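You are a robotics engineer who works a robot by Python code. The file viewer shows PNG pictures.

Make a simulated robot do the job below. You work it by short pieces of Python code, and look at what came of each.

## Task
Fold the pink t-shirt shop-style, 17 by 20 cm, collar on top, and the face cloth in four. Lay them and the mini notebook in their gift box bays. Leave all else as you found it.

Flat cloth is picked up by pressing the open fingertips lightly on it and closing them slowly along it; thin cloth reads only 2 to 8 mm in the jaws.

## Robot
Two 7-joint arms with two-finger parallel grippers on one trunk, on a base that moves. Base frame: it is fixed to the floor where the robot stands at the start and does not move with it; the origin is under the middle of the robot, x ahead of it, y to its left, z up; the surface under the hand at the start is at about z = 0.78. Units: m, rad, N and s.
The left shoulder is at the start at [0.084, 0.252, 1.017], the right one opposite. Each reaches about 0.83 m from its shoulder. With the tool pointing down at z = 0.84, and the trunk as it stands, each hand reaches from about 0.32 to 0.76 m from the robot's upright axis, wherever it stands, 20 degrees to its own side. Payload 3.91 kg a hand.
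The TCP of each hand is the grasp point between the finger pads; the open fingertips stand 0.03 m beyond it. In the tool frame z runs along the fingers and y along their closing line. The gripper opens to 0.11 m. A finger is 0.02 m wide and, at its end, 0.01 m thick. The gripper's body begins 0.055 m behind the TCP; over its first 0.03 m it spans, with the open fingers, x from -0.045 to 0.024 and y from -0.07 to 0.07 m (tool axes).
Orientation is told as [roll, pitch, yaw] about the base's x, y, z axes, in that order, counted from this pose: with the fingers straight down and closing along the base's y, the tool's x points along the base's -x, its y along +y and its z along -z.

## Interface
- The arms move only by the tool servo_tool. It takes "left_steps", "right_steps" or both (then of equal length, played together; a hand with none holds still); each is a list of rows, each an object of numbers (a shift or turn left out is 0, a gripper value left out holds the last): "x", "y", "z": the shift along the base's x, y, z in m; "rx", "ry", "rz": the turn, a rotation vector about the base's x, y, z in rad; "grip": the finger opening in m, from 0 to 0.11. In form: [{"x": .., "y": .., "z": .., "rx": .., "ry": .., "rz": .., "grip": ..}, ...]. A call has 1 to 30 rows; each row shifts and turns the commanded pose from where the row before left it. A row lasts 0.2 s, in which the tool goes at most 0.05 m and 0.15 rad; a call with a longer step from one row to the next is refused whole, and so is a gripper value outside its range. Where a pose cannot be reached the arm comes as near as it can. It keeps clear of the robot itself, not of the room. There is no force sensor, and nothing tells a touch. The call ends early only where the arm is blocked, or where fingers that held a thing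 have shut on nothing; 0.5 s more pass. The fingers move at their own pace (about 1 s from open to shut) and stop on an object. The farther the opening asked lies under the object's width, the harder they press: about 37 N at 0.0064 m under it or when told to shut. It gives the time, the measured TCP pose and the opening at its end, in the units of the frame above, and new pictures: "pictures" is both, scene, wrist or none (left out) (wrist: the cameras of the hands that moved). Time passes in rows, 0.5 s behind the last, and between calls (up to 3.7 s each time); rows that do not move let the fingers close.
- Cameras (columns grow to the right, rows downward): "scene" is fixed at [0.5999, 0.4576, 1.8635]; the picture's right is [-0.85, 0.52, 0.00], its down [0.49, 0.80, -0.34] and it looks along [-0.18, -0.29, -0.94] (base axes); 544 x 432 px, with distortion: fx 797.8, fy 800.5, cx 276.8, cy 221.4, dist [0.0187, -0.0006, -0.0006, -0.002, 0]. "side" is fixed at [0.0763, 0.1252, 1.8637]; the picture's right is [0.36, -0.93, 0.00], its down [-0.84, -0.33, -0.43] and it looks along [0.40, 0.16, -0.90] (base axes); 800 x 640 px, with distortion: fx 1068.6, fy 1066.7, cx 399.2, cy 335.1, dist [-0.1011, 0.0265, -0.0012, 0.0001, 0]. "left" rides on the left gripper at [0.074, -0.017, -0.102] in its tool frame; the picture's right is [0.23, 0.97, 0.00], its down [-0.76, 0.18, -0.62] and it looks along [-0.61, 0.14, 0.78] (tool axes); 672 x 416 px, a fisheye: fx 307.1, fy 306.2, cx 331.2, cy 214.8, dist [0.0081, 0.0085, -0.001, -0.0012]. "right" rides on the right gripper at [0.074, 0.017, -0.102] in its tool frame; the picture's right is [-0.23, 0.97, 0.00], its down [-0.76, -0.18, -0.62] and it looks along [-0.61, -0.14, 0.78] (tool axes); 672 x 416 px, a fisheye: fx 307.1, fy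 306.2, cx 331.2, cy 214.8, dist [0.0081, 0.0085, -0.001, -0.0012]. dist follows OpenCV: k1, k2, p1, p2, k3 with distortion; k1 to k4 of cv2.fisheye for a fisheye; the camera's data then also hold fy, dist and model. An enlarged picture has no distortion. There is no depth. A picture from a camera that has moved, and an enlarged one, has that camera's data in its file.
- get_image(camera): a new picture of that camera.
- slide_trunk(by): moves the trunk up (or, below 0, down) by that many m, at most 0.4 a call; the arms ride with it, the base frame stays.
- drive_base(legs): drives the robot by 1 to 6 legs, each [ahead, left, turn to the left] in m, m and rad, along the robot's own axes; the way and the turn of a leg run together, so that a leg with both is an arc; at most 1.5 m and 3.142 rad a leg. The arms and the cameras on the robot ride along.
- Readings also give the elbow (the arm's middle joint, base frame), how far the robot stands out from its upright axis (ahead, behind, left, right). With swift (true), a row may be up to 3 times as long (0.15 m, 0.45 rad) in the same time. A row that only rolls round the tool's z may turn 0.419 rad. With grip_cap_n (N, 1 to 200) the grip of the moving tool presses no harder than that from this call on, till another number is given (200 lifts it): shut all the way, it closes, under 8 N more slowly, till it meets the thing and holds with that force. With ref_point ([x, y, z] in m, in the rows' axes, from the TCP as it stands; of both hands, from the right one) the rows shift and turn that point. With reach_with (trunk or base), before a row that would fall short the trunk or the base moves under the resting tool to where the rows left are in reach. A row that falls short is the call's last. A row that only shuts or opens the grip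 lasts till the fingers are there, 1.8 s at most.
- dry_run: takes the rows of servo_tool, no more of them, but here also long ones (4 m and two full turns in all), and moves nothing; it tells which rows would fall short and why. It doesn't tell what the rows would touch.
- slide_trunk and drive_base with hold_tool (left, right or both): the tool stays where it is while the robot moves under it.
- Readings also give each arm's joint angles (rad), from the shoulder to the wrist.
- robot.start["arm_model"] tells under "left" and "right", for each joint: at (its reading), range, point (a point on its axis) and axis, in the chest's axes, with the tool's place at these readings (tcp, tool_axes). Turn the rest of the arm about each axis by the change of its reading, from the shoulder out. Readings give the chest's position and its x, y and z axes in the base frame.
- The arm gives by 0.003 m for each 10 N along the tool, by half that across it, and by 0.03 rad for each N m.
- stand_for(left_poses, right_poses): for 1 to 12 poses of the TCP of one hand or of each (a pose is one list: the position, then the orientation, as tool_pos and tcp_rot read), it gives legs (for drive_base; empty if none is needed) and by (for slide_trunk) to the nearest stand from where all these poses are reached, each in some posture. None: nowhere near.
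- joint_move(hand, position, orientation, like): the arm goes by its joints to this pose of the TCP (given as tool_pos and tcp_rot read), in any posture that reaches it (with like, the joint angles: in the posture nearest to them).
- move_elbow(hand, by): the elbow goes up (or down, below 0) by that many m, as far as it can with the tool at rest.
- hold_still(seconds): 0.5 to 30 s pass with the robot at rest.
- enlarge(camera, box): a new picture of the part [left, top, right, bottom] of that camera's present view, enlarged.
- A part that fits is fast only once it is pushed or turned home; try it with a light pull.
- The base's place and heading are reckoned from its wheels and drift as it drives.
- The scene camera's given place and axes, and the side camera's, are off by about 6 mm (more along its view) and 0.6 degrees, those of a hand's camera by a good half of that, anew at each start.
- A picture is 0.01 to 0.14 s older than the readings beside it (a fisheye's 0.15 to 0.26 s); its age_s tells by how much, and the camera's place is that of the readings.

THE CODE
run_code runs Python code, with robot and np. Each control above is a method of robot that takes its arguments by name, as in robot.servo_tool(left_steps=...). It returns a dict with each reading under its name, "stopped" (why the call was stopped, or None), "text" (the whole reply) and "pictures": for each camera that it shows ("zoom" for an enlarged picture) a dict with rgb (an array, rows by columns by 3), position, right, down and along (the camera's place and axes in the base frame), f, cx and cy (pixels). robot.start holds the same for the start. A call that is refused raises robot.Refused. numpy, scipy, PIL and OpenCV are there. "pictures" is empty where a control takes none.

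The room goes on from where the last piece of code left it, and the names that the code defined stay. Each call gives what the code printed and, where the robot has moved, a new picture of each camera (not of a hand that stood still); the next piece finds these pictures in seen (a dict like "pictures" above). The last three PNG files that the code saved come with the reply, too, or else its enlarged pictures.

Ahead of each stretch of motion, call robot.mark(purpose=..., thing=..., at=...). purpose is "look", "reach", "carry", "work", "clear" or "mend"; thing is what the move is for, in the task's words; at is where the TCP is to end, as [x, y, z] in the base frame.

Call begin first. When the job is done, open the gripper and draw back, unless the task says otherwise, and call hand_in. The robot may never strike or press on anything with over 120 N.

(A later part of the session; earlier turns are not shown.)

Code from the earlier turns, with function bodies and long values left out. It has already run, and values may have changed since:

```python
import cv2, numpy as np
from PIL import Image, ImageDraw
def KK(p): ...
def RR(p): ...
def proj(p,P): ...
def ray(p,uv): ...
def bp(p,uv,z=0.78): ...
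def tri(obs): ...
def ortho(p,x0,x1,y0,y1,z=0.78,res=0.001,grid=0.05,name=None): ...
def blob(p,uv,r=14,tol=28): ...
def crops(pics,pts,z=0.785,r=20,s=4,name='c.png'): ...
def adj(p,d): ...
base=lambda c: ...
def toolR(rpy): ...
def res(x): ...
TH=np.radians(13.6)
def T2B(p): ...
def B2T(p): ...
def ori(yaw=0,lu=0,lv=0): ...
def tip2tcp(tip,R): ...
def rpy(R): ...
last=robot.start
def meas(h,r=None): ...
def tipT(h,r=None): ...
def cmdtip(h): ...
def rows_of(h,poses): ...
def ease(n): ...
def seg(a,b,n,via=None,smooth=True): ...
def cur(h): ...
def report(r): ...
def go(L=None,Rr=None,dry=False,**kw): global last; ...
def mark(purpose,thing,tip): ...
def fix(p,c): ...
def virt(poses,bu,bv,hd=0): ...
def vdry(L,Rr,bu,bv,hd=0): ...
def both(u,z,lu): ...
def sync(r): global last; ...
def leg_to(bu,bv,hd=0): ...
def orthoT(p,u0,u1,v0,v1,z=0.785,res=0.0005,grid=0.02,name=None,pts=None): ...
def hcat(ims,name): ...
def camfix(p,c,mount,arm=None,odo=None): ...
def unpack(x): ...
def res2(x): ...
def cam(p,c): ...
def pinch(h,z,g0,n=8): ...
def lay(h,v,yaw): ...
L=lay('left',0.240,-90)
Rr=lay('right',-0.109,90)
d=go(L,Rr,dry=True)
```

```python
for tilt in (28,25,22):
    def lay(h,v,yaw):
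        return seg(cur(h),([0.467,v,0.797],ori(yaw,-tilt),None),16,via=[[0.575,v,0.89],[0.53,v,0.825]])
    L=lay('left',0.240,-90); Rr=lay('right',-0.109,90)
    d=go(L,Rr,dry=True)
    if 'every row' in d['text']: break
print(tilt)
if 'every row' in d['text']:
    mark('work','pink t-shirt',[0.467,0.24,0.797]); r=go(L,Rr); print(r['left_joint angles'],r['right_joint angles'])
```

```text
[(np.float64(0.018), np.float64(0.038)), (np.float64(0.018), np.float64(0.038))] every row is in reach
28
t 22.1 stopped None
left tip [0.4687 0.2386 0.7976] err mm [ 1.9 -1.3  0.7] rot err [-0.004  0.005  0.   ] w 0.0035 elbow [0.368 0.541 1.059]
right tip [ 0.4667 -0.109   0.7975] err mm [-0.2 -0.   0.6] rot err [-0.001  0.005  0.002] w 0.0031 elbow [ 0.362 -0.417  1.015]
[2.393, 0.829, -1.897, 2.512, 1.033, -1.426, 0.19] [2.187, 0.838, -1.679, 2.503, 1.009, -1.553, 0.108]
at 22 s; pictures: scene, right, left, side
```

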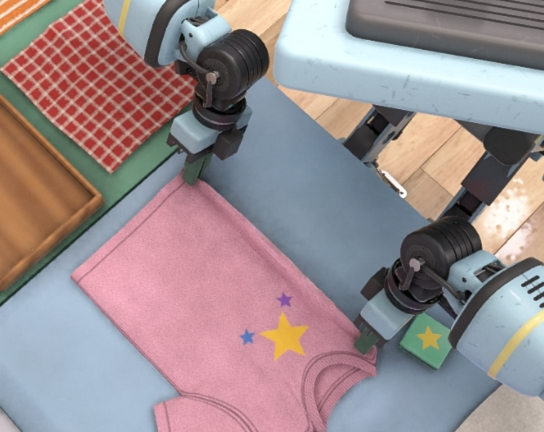

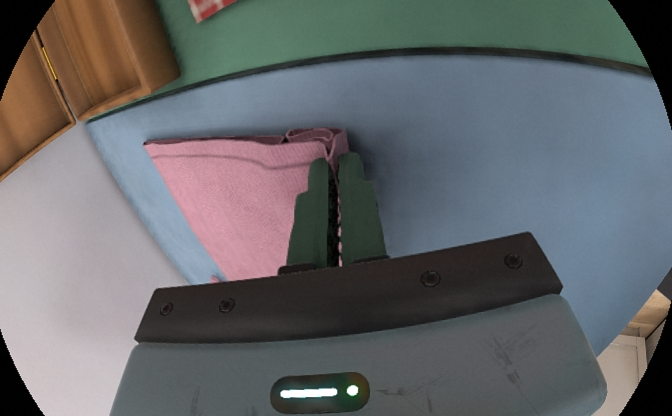

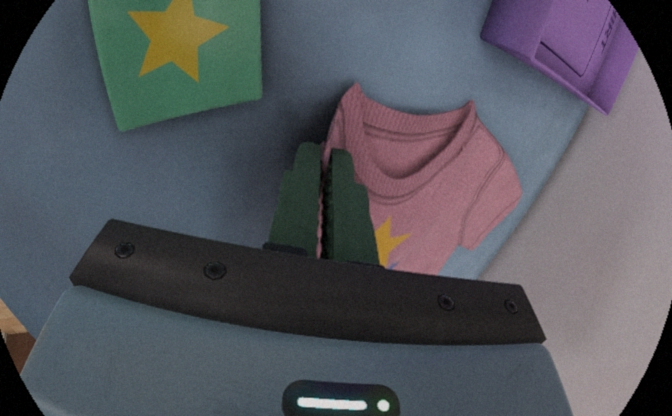

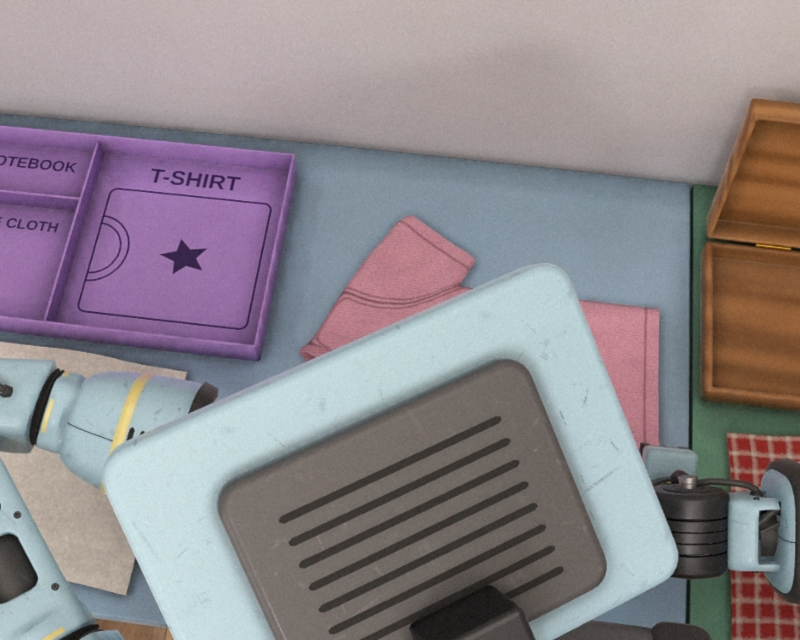

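```python
S4=dict(seen)
zbox=robot.enlarge(camera='side',box=[0,110,320,366])['pictures']['zoom']
zs=robot.enlarge(camera='scene',box=[50,150,410,432])['pictures']['zoom']
orthoT(cam(zs,'scene'),0.40,0.80,-0.16,0.32,z=0.787,name='a.png')
orthoT(cam(zbox,'side'),0.50,0.88,0.28,0.78,z=0.785,name='b.png')
Image.fromarray(zbox['rgb']).save('c.png')
```

```text
at 22 s; pictures: a.png, b.png, c.png
```

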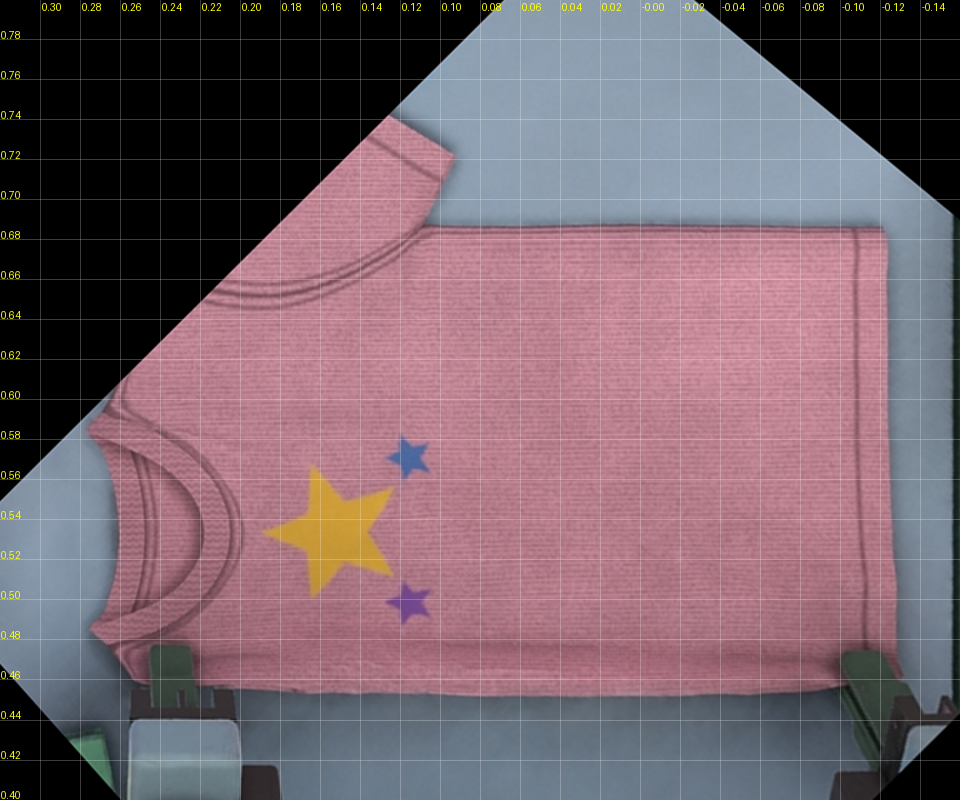

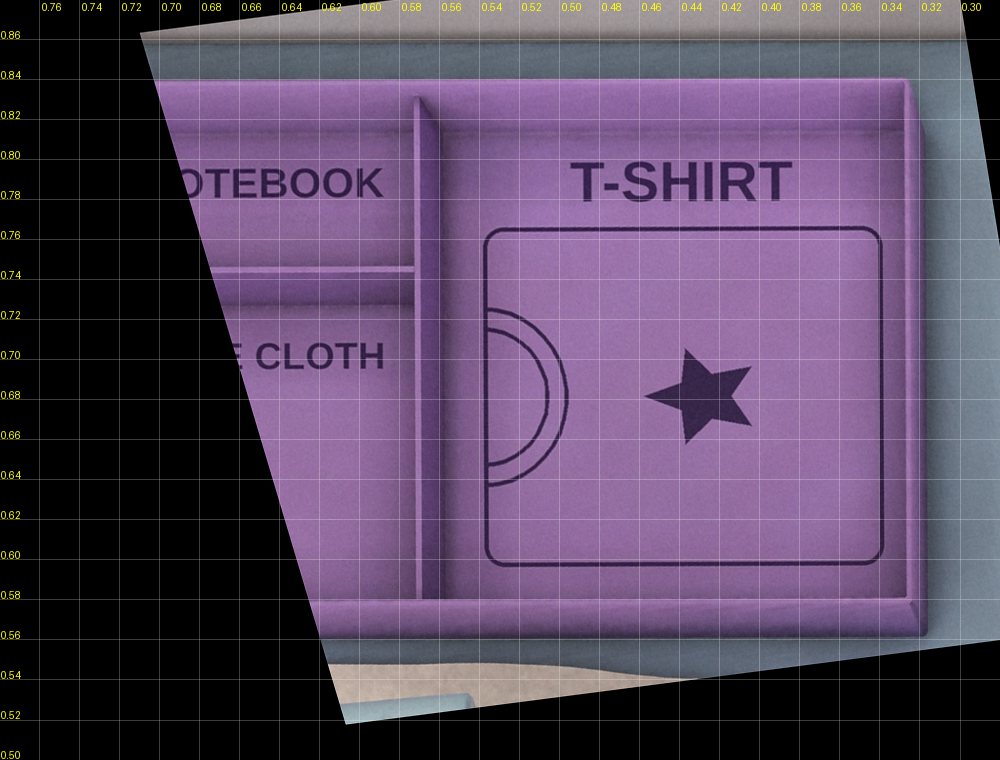

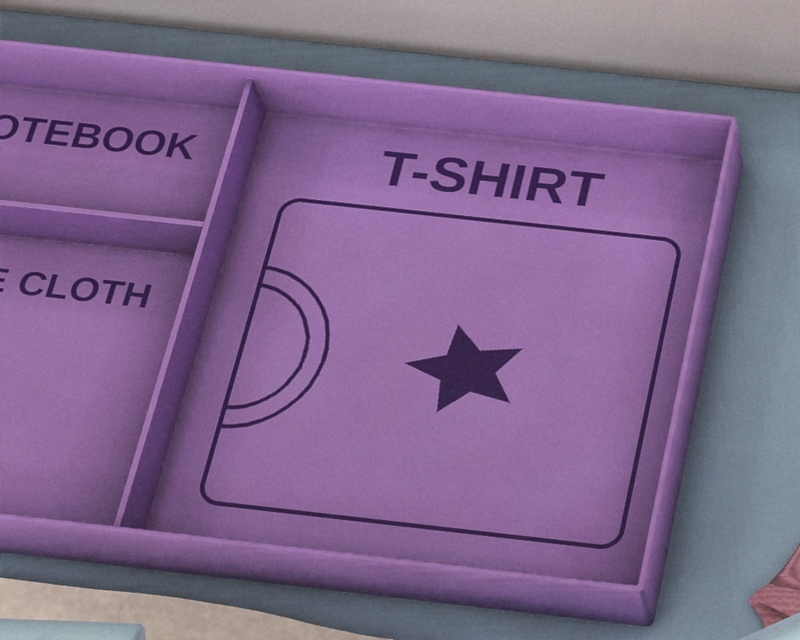

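```python
UC=0.5345; UF=UC+0.085
def rel(h,v,yaw,v2):
    a=cur(h); P=[(a[0],a[1],0.022)]
    b=([0.435,v,0.825],ori(yaw,-14),0.03)
    P+=seg((a[0],a[1],0.022),b,5,via=[[0.445,v,0.800]],smooth=False)
    P+=seg(b,([UF,v2,0.825],ori(yaw),0.045),9,via=[[0.43,v,0.87],[UF-0.03,v2,0.87]])
    return P
L=rel('left',0.240,-90,0.238); Rr=rel('right',-0.109,90,-0.106)
d=go(L,Rr,dry=True)
if 'every row' in d['text']:
    mark('clear','pink t-shirt',[0.435,0.24,0.825]); r=go(L[:6],Rr[:6])
    mark('reach','pink t-shirt',[UF,0.238,0.825]); r=go(L[6:],Rr[6:])
```

```text
[(np.float64(0.037), np.float64(0.049)), (np.float64(0.037), np.float64(0.049))] every row is in reach
t 24.3 stopped None
left tip [0.4357 0.2403 0.8249] err mm [ 0.8  0.4 -0.1] rot err [-0.003  0.003  0.   ] w 0.0285 elbow [0.358 0.545 1.083]
right tip [ 0.4352 -0.1097  0.8244] err mm [ 0.4 -0.6 -0.5] rot err [-0.004  0.007  0.004] w 0.0312 elbow [ 0.361 -0.418  1.035]
t 26.6 stopped None
left tip [0.62   0.238  0.8245] err mm [ 0.5  0.1 -0.5] rot err [-0.003 -0.003 -0.004] w 0.0435 elbow [0.416 0.469 1.067]
right tip [ 0.6192 -0.1064  0.8244] err mm [-0.3 -0.4 -0.6] rot err [0.    0.    0.005] w 0.0442 elbow [ 0.416 -0.338  1.033]
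at 27 s; pictures: scene, right, left, side
```

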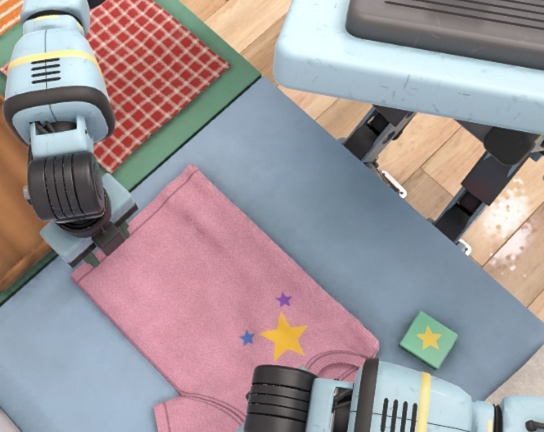

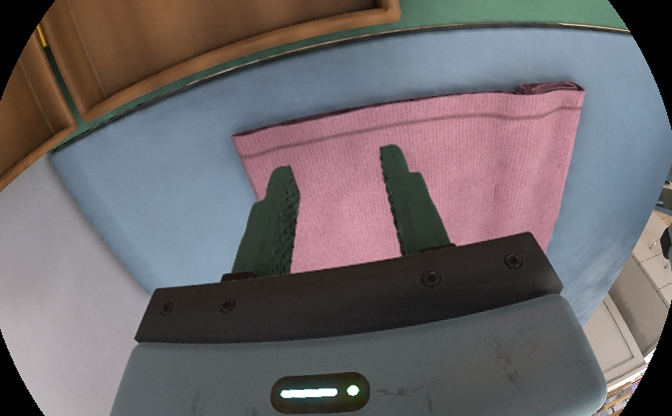

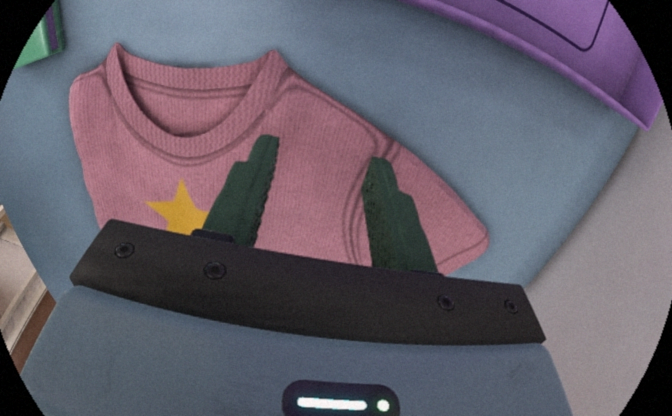

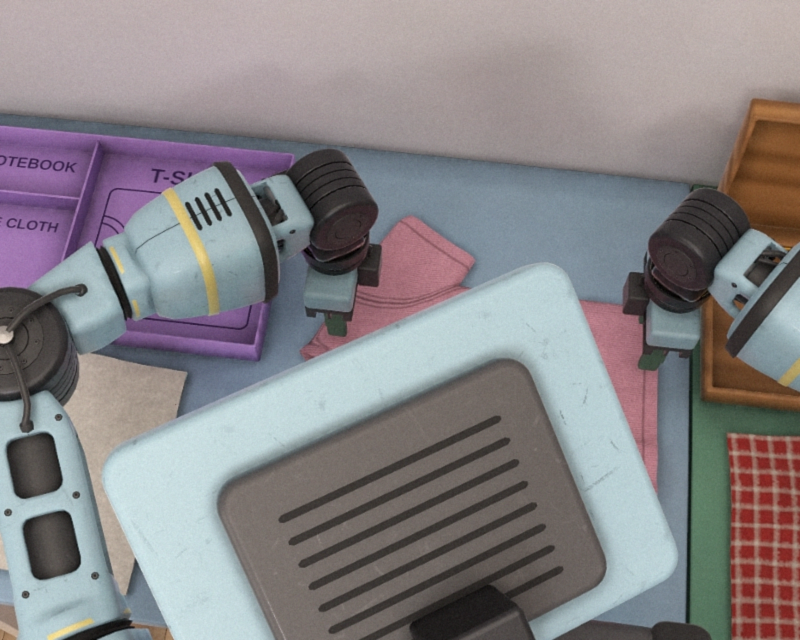

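```python
S5=dict(seen)
zs=robot.enlarge(camera='scene',box=[50,150,410,432])['pictures']['zoom']
orthoT(cam(zs,'scene'),0.40,0.80,-0.16,0.32,z=0.787,name='a.png')
hcat([orthoT(cam(S5['left'],'left'),0.40,0.80,0.12,0.34,z=0.787),orthoT(cam(S5['right'],'right'),0.40,0.80,-0.2,0.0,z=0.787)],'b.png')
zb=robot.enlarge(camera='right',box=[480,50,610,150])['pictures']['zoom']; Image.fromarray(zb['rgb']).save('c.png')
```

```text
at 27 s; pictures: a.png, b.png, c.png
```

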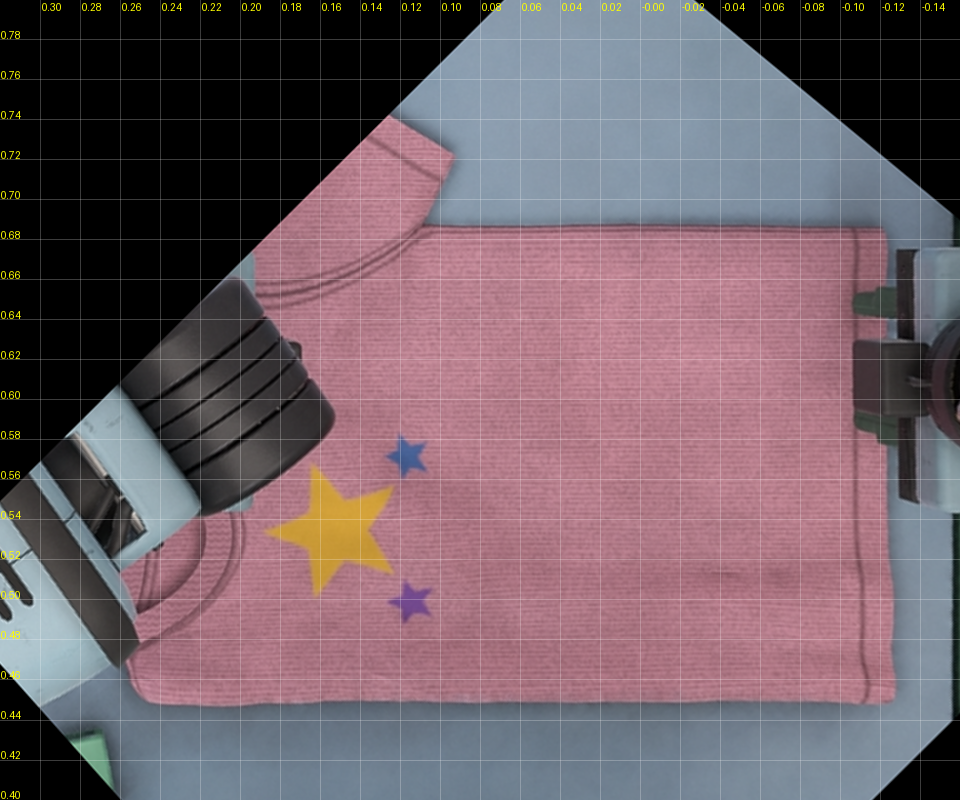

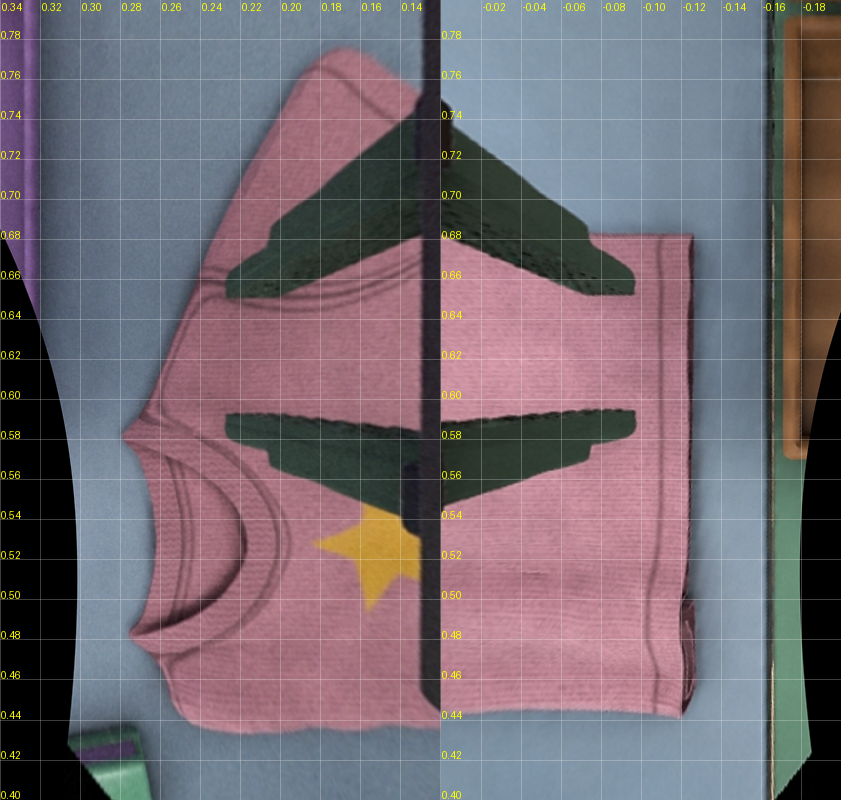

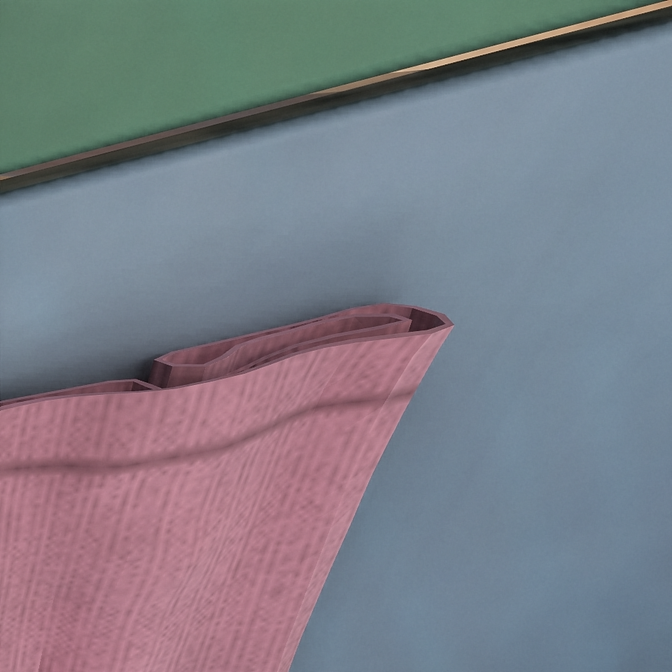

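```python
def pinch2(h,tip,R,g0,shift,n=12):
    tip=np.array(tip,float); shift=np.array(shift,float)
    P=[(tip+shift*k/n,R,g0*(1-k/n)) for k in range(1,n+1)]
    return P+[(tip+shift,R,0.0)]
mark('reach','pink t-shirt',[UF,0.238,0.783])
tl=[UF,0.238,0.7828]; tr=[UF,-0.106,0.7826]
r=go(seg(cur('left'),(tl,ori(-90),None),5),seg(cur('right'),(tr,ori(90),None),5))
mark('work','pink t-shirt',[UF-0.02,0.238,0.783])
r=go(pinch2('left',tl,ori(-90),0.045,[-0.02,0,0]),pinch2('right',tr,ori(90),0.045,[-0.02,0,0]))
```

```text
t 27.8 stopped None
left tip [0.6195 0.2376 0.787 ] err mm [-0.3 -0.3  4.2] rot err [-0.001 -0.008 -0.002] w 0.0435 elbow [0.418 0.469 1.047]
right tip [ 0.6194 -0.1064  0.7865] err mm [-0.3 -0.4  3.9] rot err [ 0.001 -0.005  0.006] w 0.0441 elbow [ 0.416 -0.339  1.013]
t 31.0 stopped None
left tip [0.601  0.237  0.7869] err mm [ 1.2 -0.8  4.1] rot err [-0.003 -0.011 -0.002] w 0.0034 elbow [0.412 0.48  1.052]
right tip [ 0.6005 -0.1059  0.7862] err mm [0.8 0.1 3.6] rot err [ 0.003 -0.004  0.003] w 0.0035 elbow [ 0.41  -0.35   1.011]
at 31 s; pictures: scene, right, left, side
```

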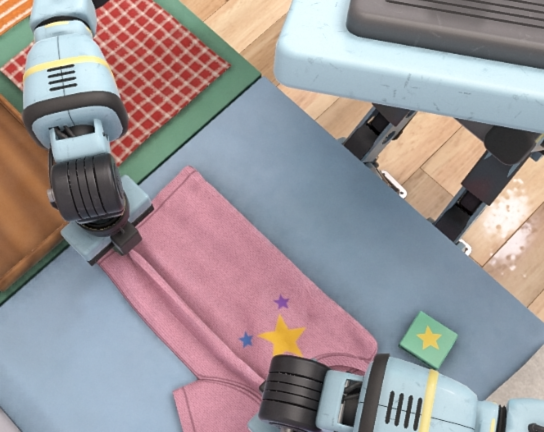

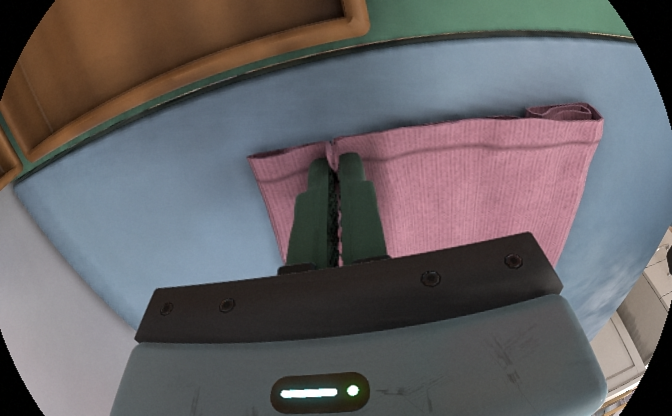

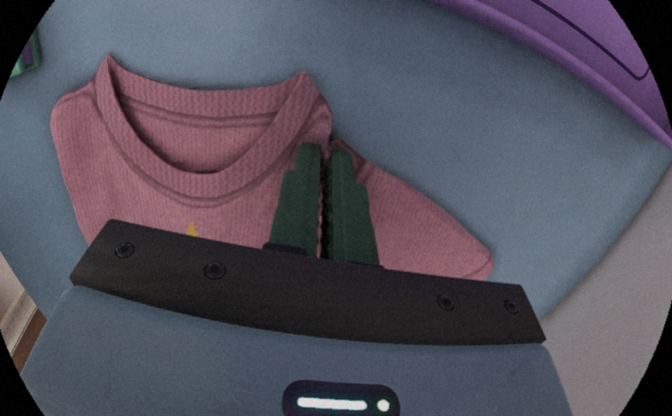

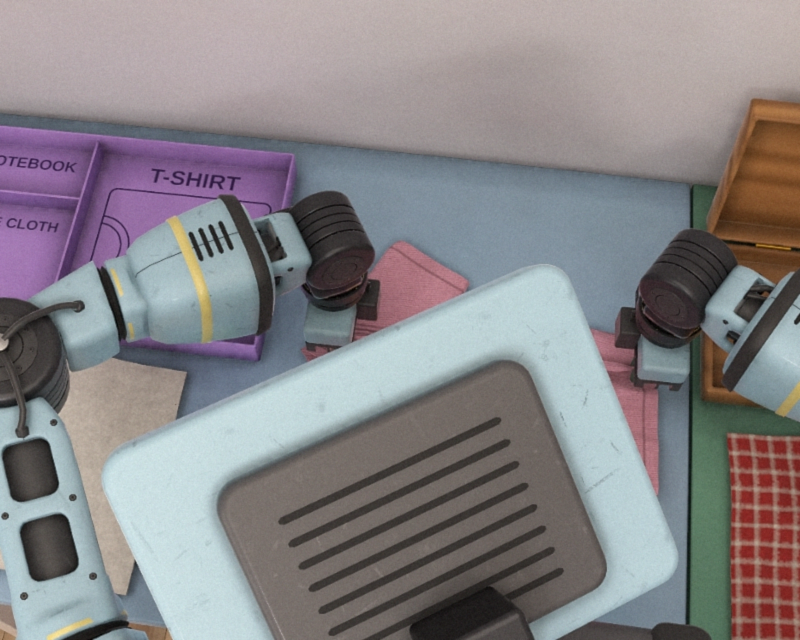

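```python
mark('work','pink t-shirt',[0.468,0.24,0.938])
L=seg(cur('left'),([0.468,0.240,0.938],ori(-90),None),14,via=[[0.555,0.240,0.85]])
Rr=seg(cur('right'),([0.468,-0.108,0.938],ori(90),None),14,via=[[0.555,-0.108,0.85]])
d=go(L,Rr,dry=True)
if 'every row' in d['text']: r=go(L,Rr)
za=robot.enlarge(camera='right',box=[250,50,410,210])
zb=robot.enlarge(camera='left',box=[230,20,440,230])
zc_=robot.enlarge(camera='scene',box=[130,100,430,400])
```

```text
[(np.float64(0.019), np.float64(0.0)), (np.float64(0.019), np.float64(0.0))] every row is in reach
t 34.2 stopped None
left tip [0.4691 0.2398 0.9381] err mm [ 1.1 -0.2  0.1] rot err [-0.     0.002 -0.002] w 0.0034 elbow [0.359 0.526 1.126]
right tip [ 0.4678 -0.108   0.9381] err mm [-0.2  0.1  0.1] rot err [-0.002  0.     0.005] w 0.0035 elbow [ 0.373 -0.393  1.088]
at 34 s; pictures: scene, right, left, side, 056_zoom.png, 057_zoom.png, 058_zoom.png
```

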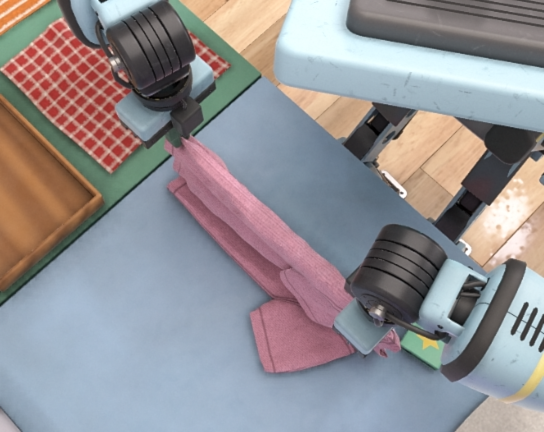

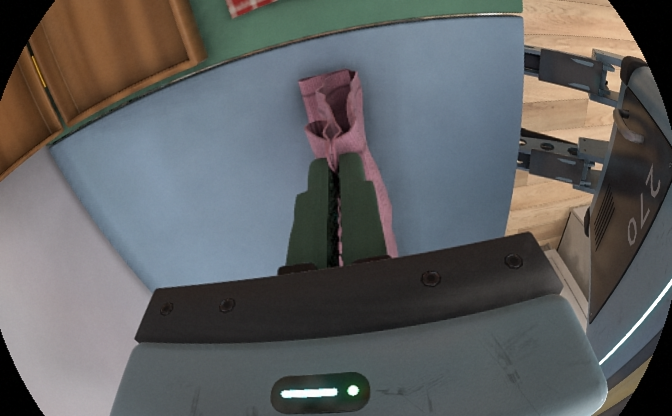

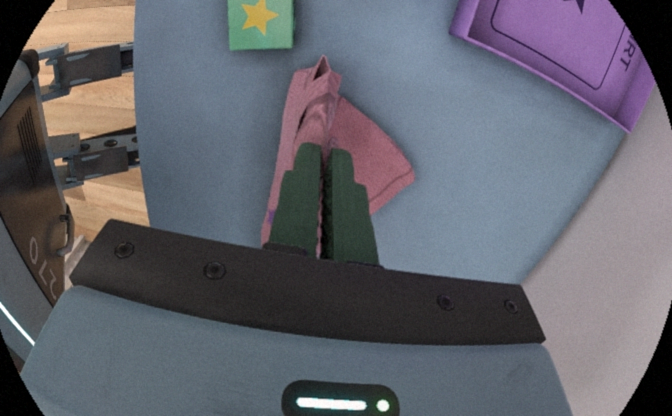

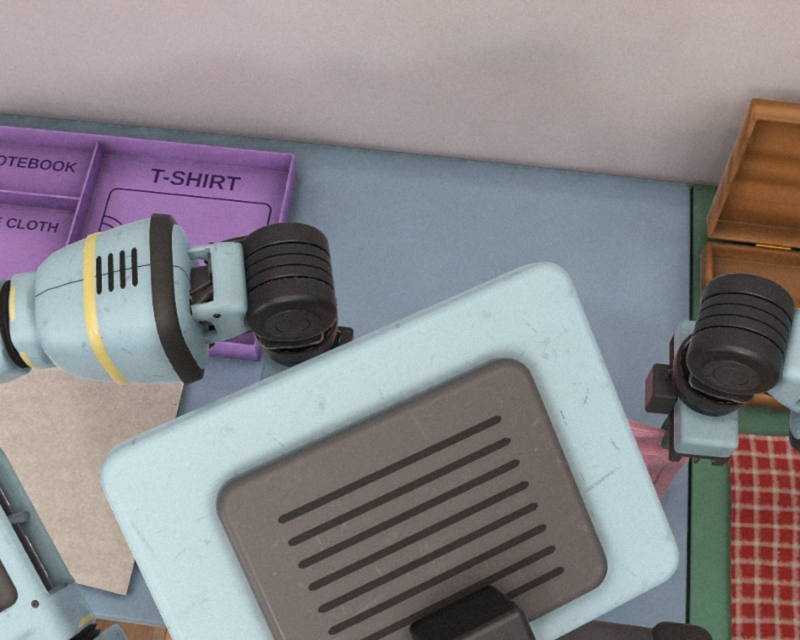

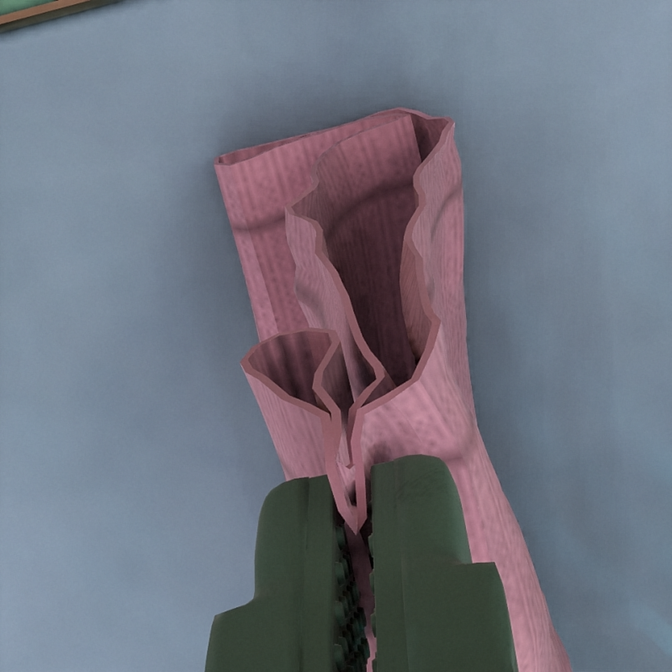

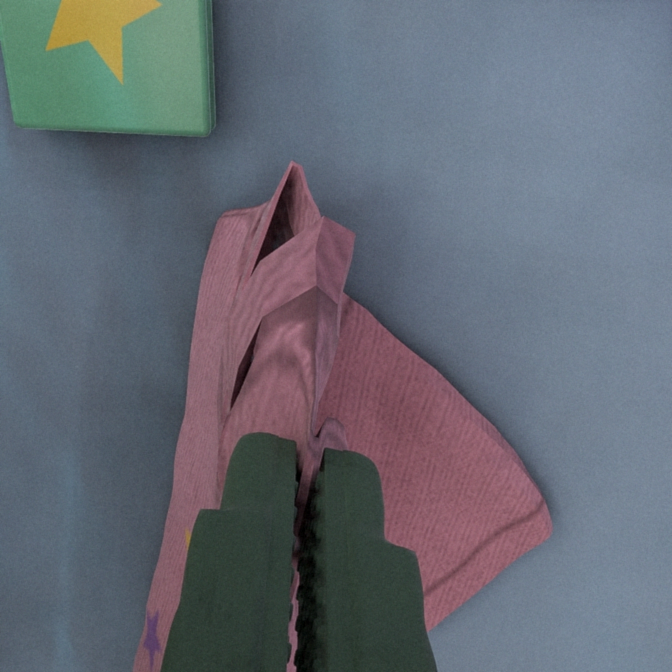

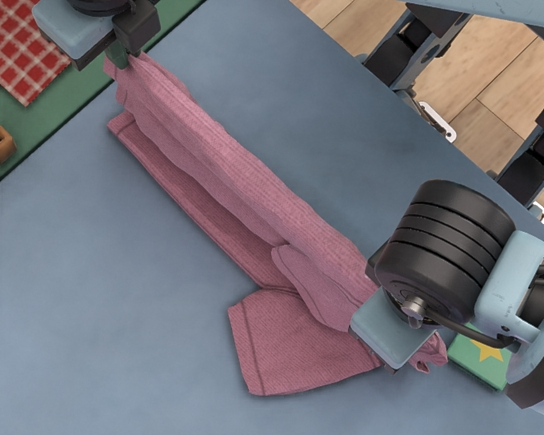

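```python
def lay(h,v,yaw):
    return seg(cur(h),([0.603,v,0.799],ori(yaw,28),None),18,via=[[0.505,v,0.89],[0.545,v,0.83]])
L=lay('left',0.240,-90); Rr=lay('right',-0.108,90)
d=go(L,Rr,dry=True)
if 'every row' in d['text']:
    mark('work','pink t-shirt',[0.603,0.24,0.799]); r=go(L,Rr)
    zs=robot.enlarge(camera='scene',box=[50,150,410,432])['pictures']['zoom']
    orthoT(cam(zs,'scene'),0.40,0.70,-0.16,0.32,z=0.79,name='a.png')
```

```text
[(np.float64(0.015), np.float64(0.034)), (np.float64(0.015), np.float64(0.034))] every row is in reach
t 39.4 stopped None
left tip [0.6033 0.2393 0.7986] err mm [ 0.3 -0.8 -0.4] rot err [0.004 0.001 0.001] w 0.0034 elbow [0.446 0.4   1.03 ]
right tip [ 0.6024 -0.1083  0.7984] err mm [-0.5 -0.2 -0.6] rot err [-0.004  0.    -0.002] w 0.0035 elbow [ 0.443 -0.268  1.004]
at 39 s; pictures: scene, right, left, side, a.png
```

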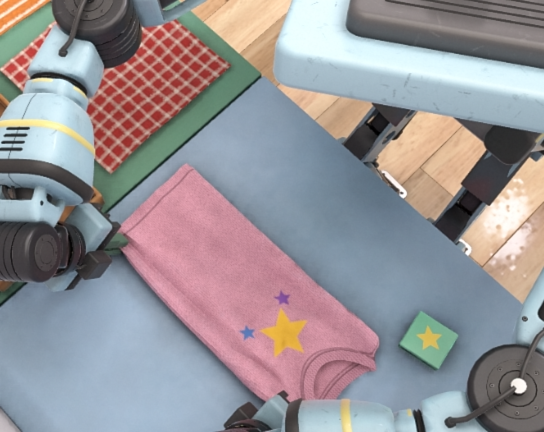

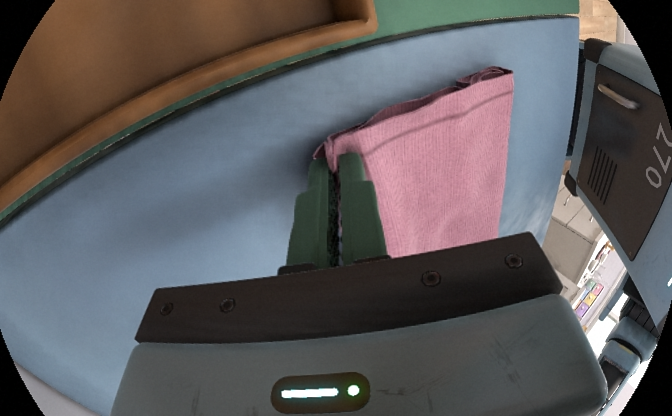

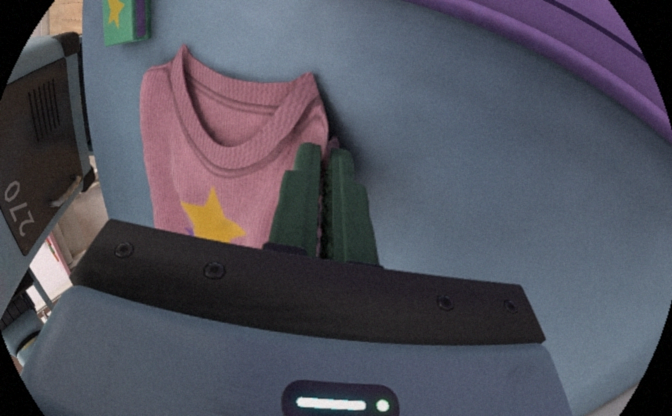

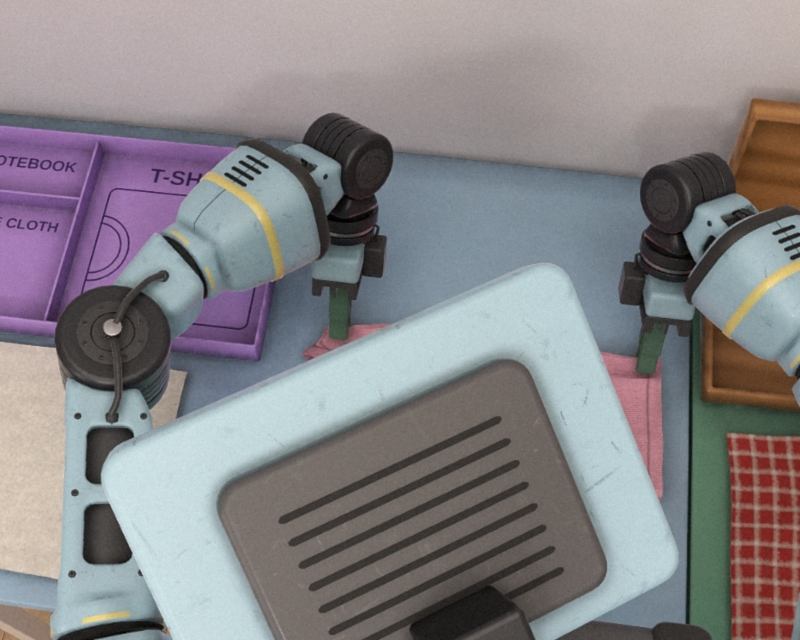

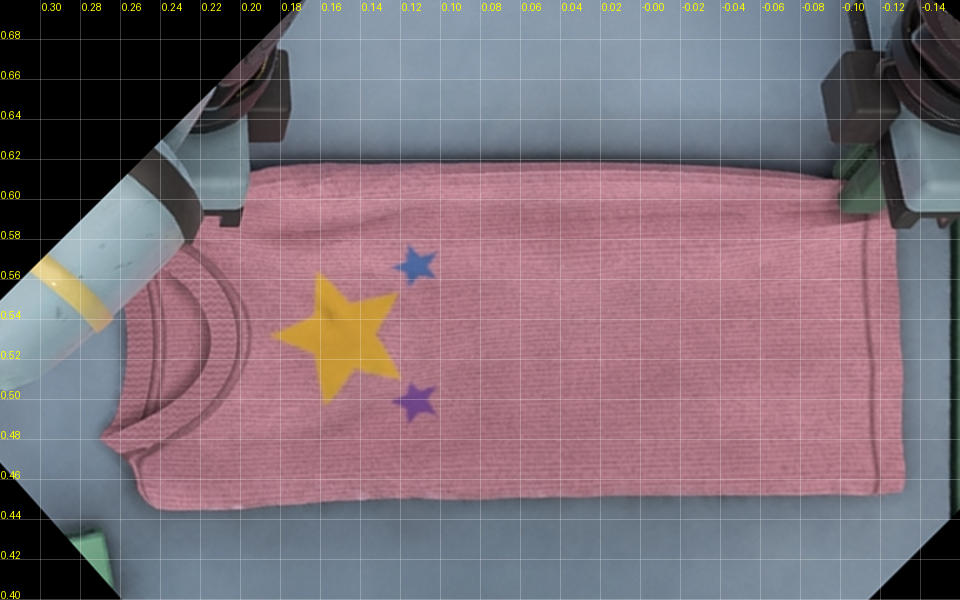

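```python
VC=0.063; UA=0.485; UB=0.585
def oL(lv=0): return ori(-179.9,10,lv)
def oR(lv=0): return ori(0,-20,lv)
def rel2(h,v,yaw,end):
    a=cur(h); P=[(a[0],a[1],0.022)]
    b=([0.638,v,0.829],ori(yaw,14),0.03)
    P+=seg((a[0],a[1],0.022),b,5,via=[[0.628,v,0.803]],smooth=False)
    P+=seg(b,end,15,via=[[0.64,v,0.87],[end[0][0],(v+end[0][1])/2,0.87]])
    return P
L=rel2('left',0.240,-90,([UB,VC,0.835],oL(),0.06)); Rr=rel2('right',-0.108,90,([UA,VC,0.835],oR(),0.06))
d=go(L,Rr,dry=True)
def keys(u,o): return [([u,VC,0.835],o(),0.06),([u,VC,0.785],o(),0.06),([u,VC+0.027,0.785],o(),0.01),([u,0.25,0.985],o(),None),([u,0.09,0.805],o(-25),None)]
k0=[L[5],L[13]]; k1=[Rr[5],Rr[13]]
print(vdry(k0+keys(UB,oL),k1+keys(UA,oR),*B2T([*last['robot x, y, heading'][:2],0])[:2],np.degrees(last['robot x, y, heading'][2]-TH)))
```

```text
[(np.float64(0.02), np.float64(0.131)), (np.float64(0.027), np.float64(0.138))] every row is in reach
right hand would fall short: row 6, 7 (row 6: the arm would meet the robot's body; short by 0.079 m and 0.0 rad; another posture of the arm reaches the last pose; with reach_with the robot looks for a place from which the rows are in reach)
at 43 s; pictures: scene, side
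```

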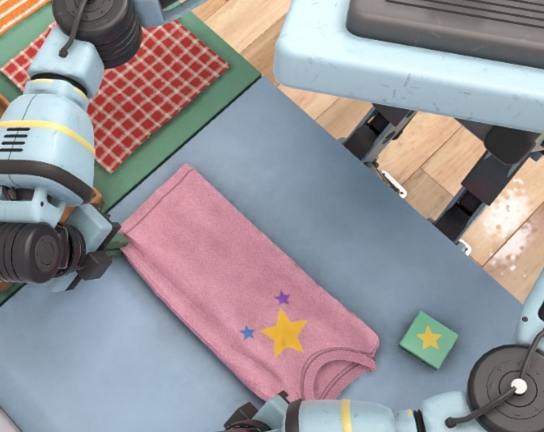

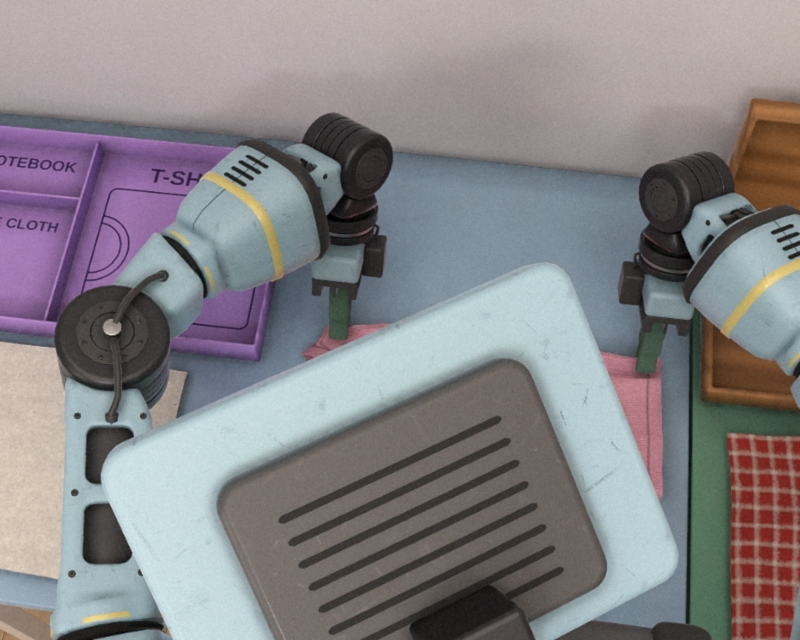

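```python
bu0,bv0=B2T([*last['robot x, y, heading'][:2],0])[:2]; hd0=np.degrees(last['robot x, y, heading'][2]-TH); print(bu0,bv0,hd0)
for dv,lv in ((0,-25),(0.05,-15),(0.08,0),(0.08,-15),(0.12,0)):
    def keys(u,o): return [([u,VC,0.835],o(),0.06),([u,VC,0.785],o(),0.06),([u,VC+0.027,0.785],o(),0.01),([u,0.17,0.885],o(lv/2),None),([u,0.26,0.985],o(lv),None),([u,0.08,0.805],o(-25),None)]
    print(dv,lv,vdry(k0+keys(UB,oL),k1+keys(UA,oR),bu0,bv0+dv,hd0))
```

```text
0.03906428949045026 0.0649350543744001 -0.6511538300433948
0 -25 every row is in reach
0.05 -15 left hand would fall short: row 8 (row 8: the arm would meet the robot's body; short by 0.043 m and 0.035 rad; no clear posture reaches the last pose from here; it does with the base 0.1 m ahead and 0.0 to the left; it does with the tool turned by [0.052, -0.227, -0.105] rad about the base axes; with reach_with the robot looks for a place from which the rows are in reach)
0.08 0 left hand would fall short: row 8 (row 8: the arm would meet the robot's body; short by 0.067 m and 0.105 rad; no clear posture reaches the last pose from here; it does with the base 0.0 m ahead and -0.1 to the left; it does with the tool turned by [0.087, -0.471, -0.227] rad about the base axes; with reach_with the robot looks for a place from which the rows are in reach)
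0.08 -15 left hand would fall short: row 8 (row 8: the arm would meet the robot's body; short by 0.086 m and 0.07 rad; no clear posture reaches the last pose from here; it does with the base 0.0 m ahead and -0.1 to the left; it does with the tool turned by [0.087, -0.471, -0.227] rad about the base axes; with reach_with the robot looks for a place from which the rows are in reach)
0.12 0 left hand would fall short: row 3, 4, 8 (row 3: the arm would meet the robot's body; short by 0.037 m and 0.227 rad; no clear posture reaches the last pose from here; it does with the base 0.071 m ahead and -0.071 to the left; it does with the tool turned by [-0.279, -0.436, -0.087] rad about the base axes; with reach_with the robot looks for a place from which the rows are in reach)
at 47 s; pictures: scene, side
```

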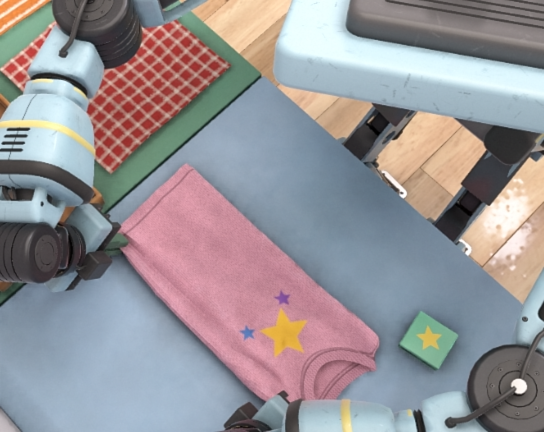

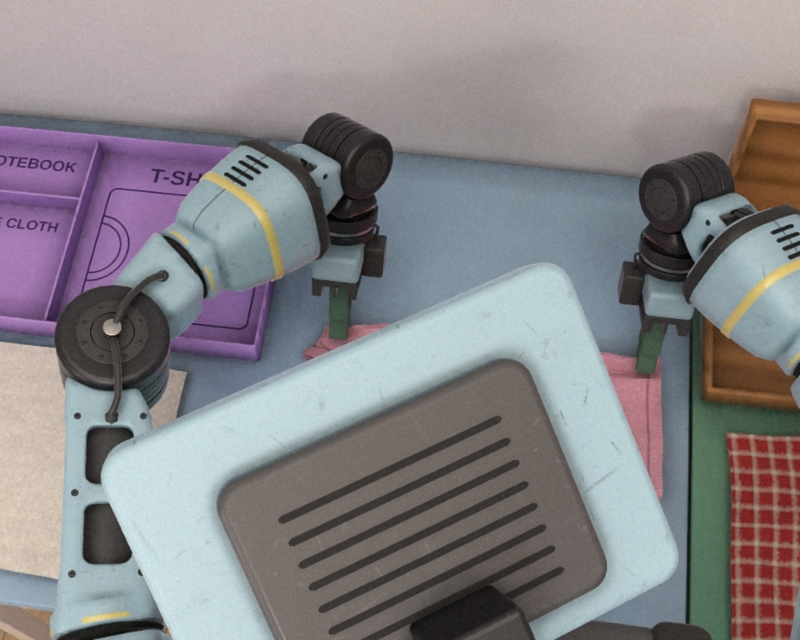

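```python
from scipy.spatial import cKDTree
def boxpts(x0,x1,y0,y1,z0,z1,s=0.008):
    g=[np.linspace(a,b,max(2,int(abs(b-a)/s)+1)) for a,b in((x0,x1),(y0,y1),(z0,z1))]
    return np.stack(np.meshgrid(*g),-1).reshape(-1,3)
def handpts(h,g=0.06):
    cy=-0.017 if h=='left' else 0.017
    w=boxpts(-0.06,0.06,-0.06,0.06,-0.25,-0.12); w=w[np.hypot(w[:,0],w[:,1])<=0.06]
    return np.vstack([boxpts(-0.045,0.024,-0.07,0.07,-0.085,-0.055),boxpts(-0.065,0.03,-0.07,0.07,-0.12,-0.085),boxpts(0.055,0.095,cy-0.02,cy+0.02,-0.125,-0.082),w,
      boxpts(-0.01,0.01,g/2,g/2+0.012,-0.055,0.03,0.004),boxpts(-0.01,0.01,-g/2-0.012,-g/2,-0.055,0.03,0.004)])
def world(h,pose,g=0.06):
    t,R,gg=pose; return B2T(tip2tcp(t,R)+handpts(h,g if gg is None else gg)@R.T)
def gap(L,Rr): return np.round([cKDTree(world('left',a)).query(world('right',b))[0].min() for a,b in zip(L,Rr)],3)
print(gap(L,Rr))
if gap(L,Rr).min()>0.012:
    mark('clear','pink t-shirt',[0.638,0.24,0.829]); r=go(L[:6],Rr[:6])
    mark('reach','pink t-shirt',[UB,VC,0.835]); r=go(L[6:],Rr[6:])
    S6=dict(seen)
    zs=robot.enlarge(camera='scene',box=[50,150,410,432])['pictures']['zoom']
    orthoT(cam(zs,'scene'),0.40,0.70,-0.16,0.32,z=0.79,name='a.png')
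```

```text
[0.218 0.218 0.218 0.218 0.218 0.218 0.218 0.215 0.207 0.192 0.171 0.146
 0.119 0.094 0.071 0.054 0.042 0.035 0.033 0.033 0.035]
t 49.0 stopped None
left tip [0.6387 0.2396 0.8286] err mm [ 0.7 -0.4 -0.4] rot err [-0.002 -0.001  0.001] w 0.0284 elbow [0.439 0.417 1.057]
right tip [ 0.638  -0.1087  0.8287] err mm [-0.  -0.8 -0.3] rot err [ 0.002  0.    -0.   ] w 0.0285 elbow [ 0.437 -0.285  1.032]
t 52.5 stopped None
left tip [0.5855 0.0614 0.8341] err mm [ 0.5 -1.7 -0.8] rot err [ 0.003 -0.001 -0.   ] w 0.0584 elbow [0.456 0.32  1.047]
right tip [0.4852 0.063  0.834 ] err mm [ 0.2 -0.1 -1. ] rot err [0.004 0.001 0.001] w 0.0585 elbow [ 0.443 -0.243  1.073]
at 53 s; pictures: scene, right, left, side, a.png
```

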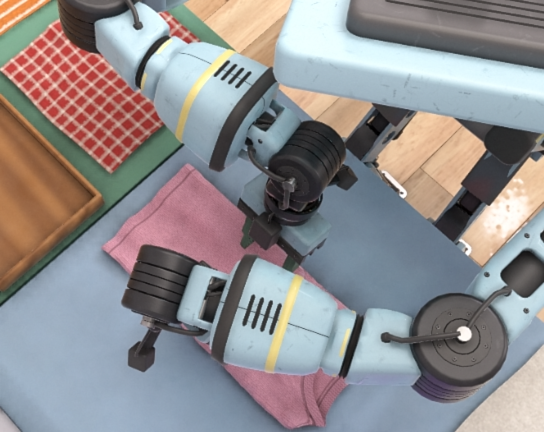

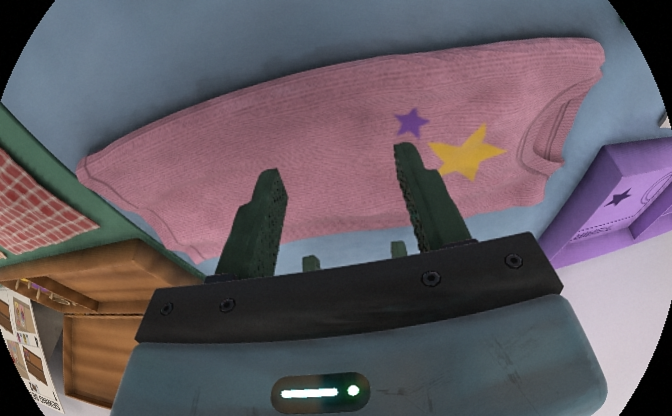

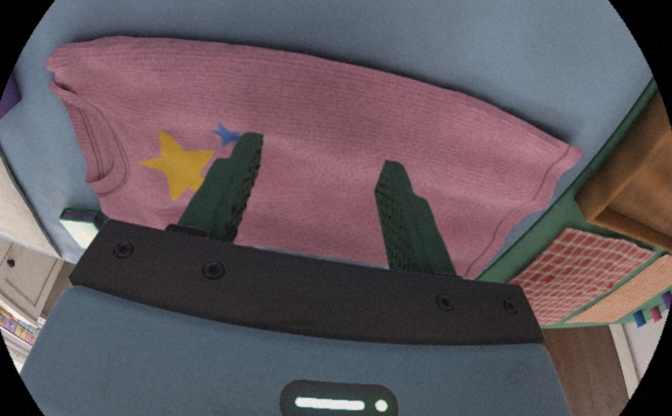

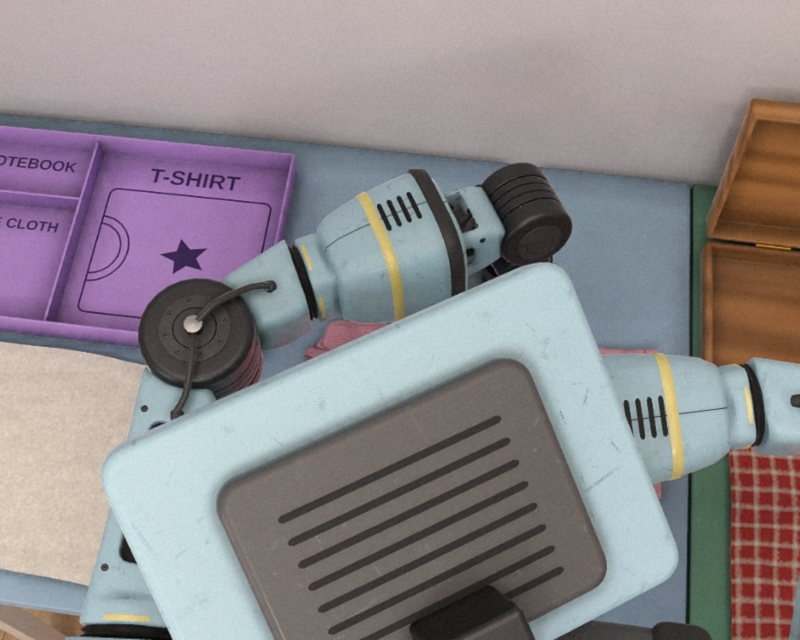

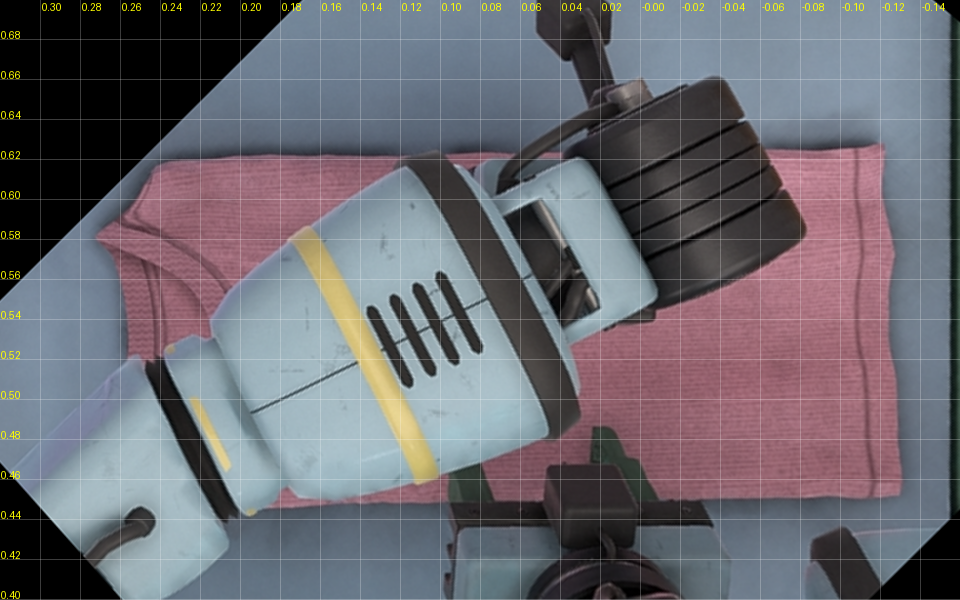

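```python
hcat([orthoT(cam(S6['left'],'left'),0.42,0.66,-0.16,0.30,z=0.793,res=0.0007),orthoT(cam(S6['right'],'right'),0.42,0.66,-0.16,0.30,z=0.793,res=0.0007)],'a.png')
UA=0.486; UB=0.586; VC=0.063
mark('reach','pink t-shirt',[UB,VC,0.787])
tl=[UB,VC+0.001,0.7865]; tr=[UA,VC,0.7875]
r=go(seg(cur('left'),(tl,oL(),None),6),seg(cur('right'),(tr,oR(),None),6))
```

```text
t 54.2 stopped None
left tip [0.5867 0.0628 0.79  ] err mm [ 0.5 -1.3  3.6] rot err [ 0.004 -0.005  0.001] w 0.0584 elbow [0.457 0.321 1.026]
right tip [0.4859 0.0625 0.7906] err mm [-0.2 -0.6  3.1] rot err [ 0.003 -0.003  0.002] w 0.0585 elbow [ 0.447 -0.241  1.045]
at 54 s; pictures: scene, right, left, side, a.png
```

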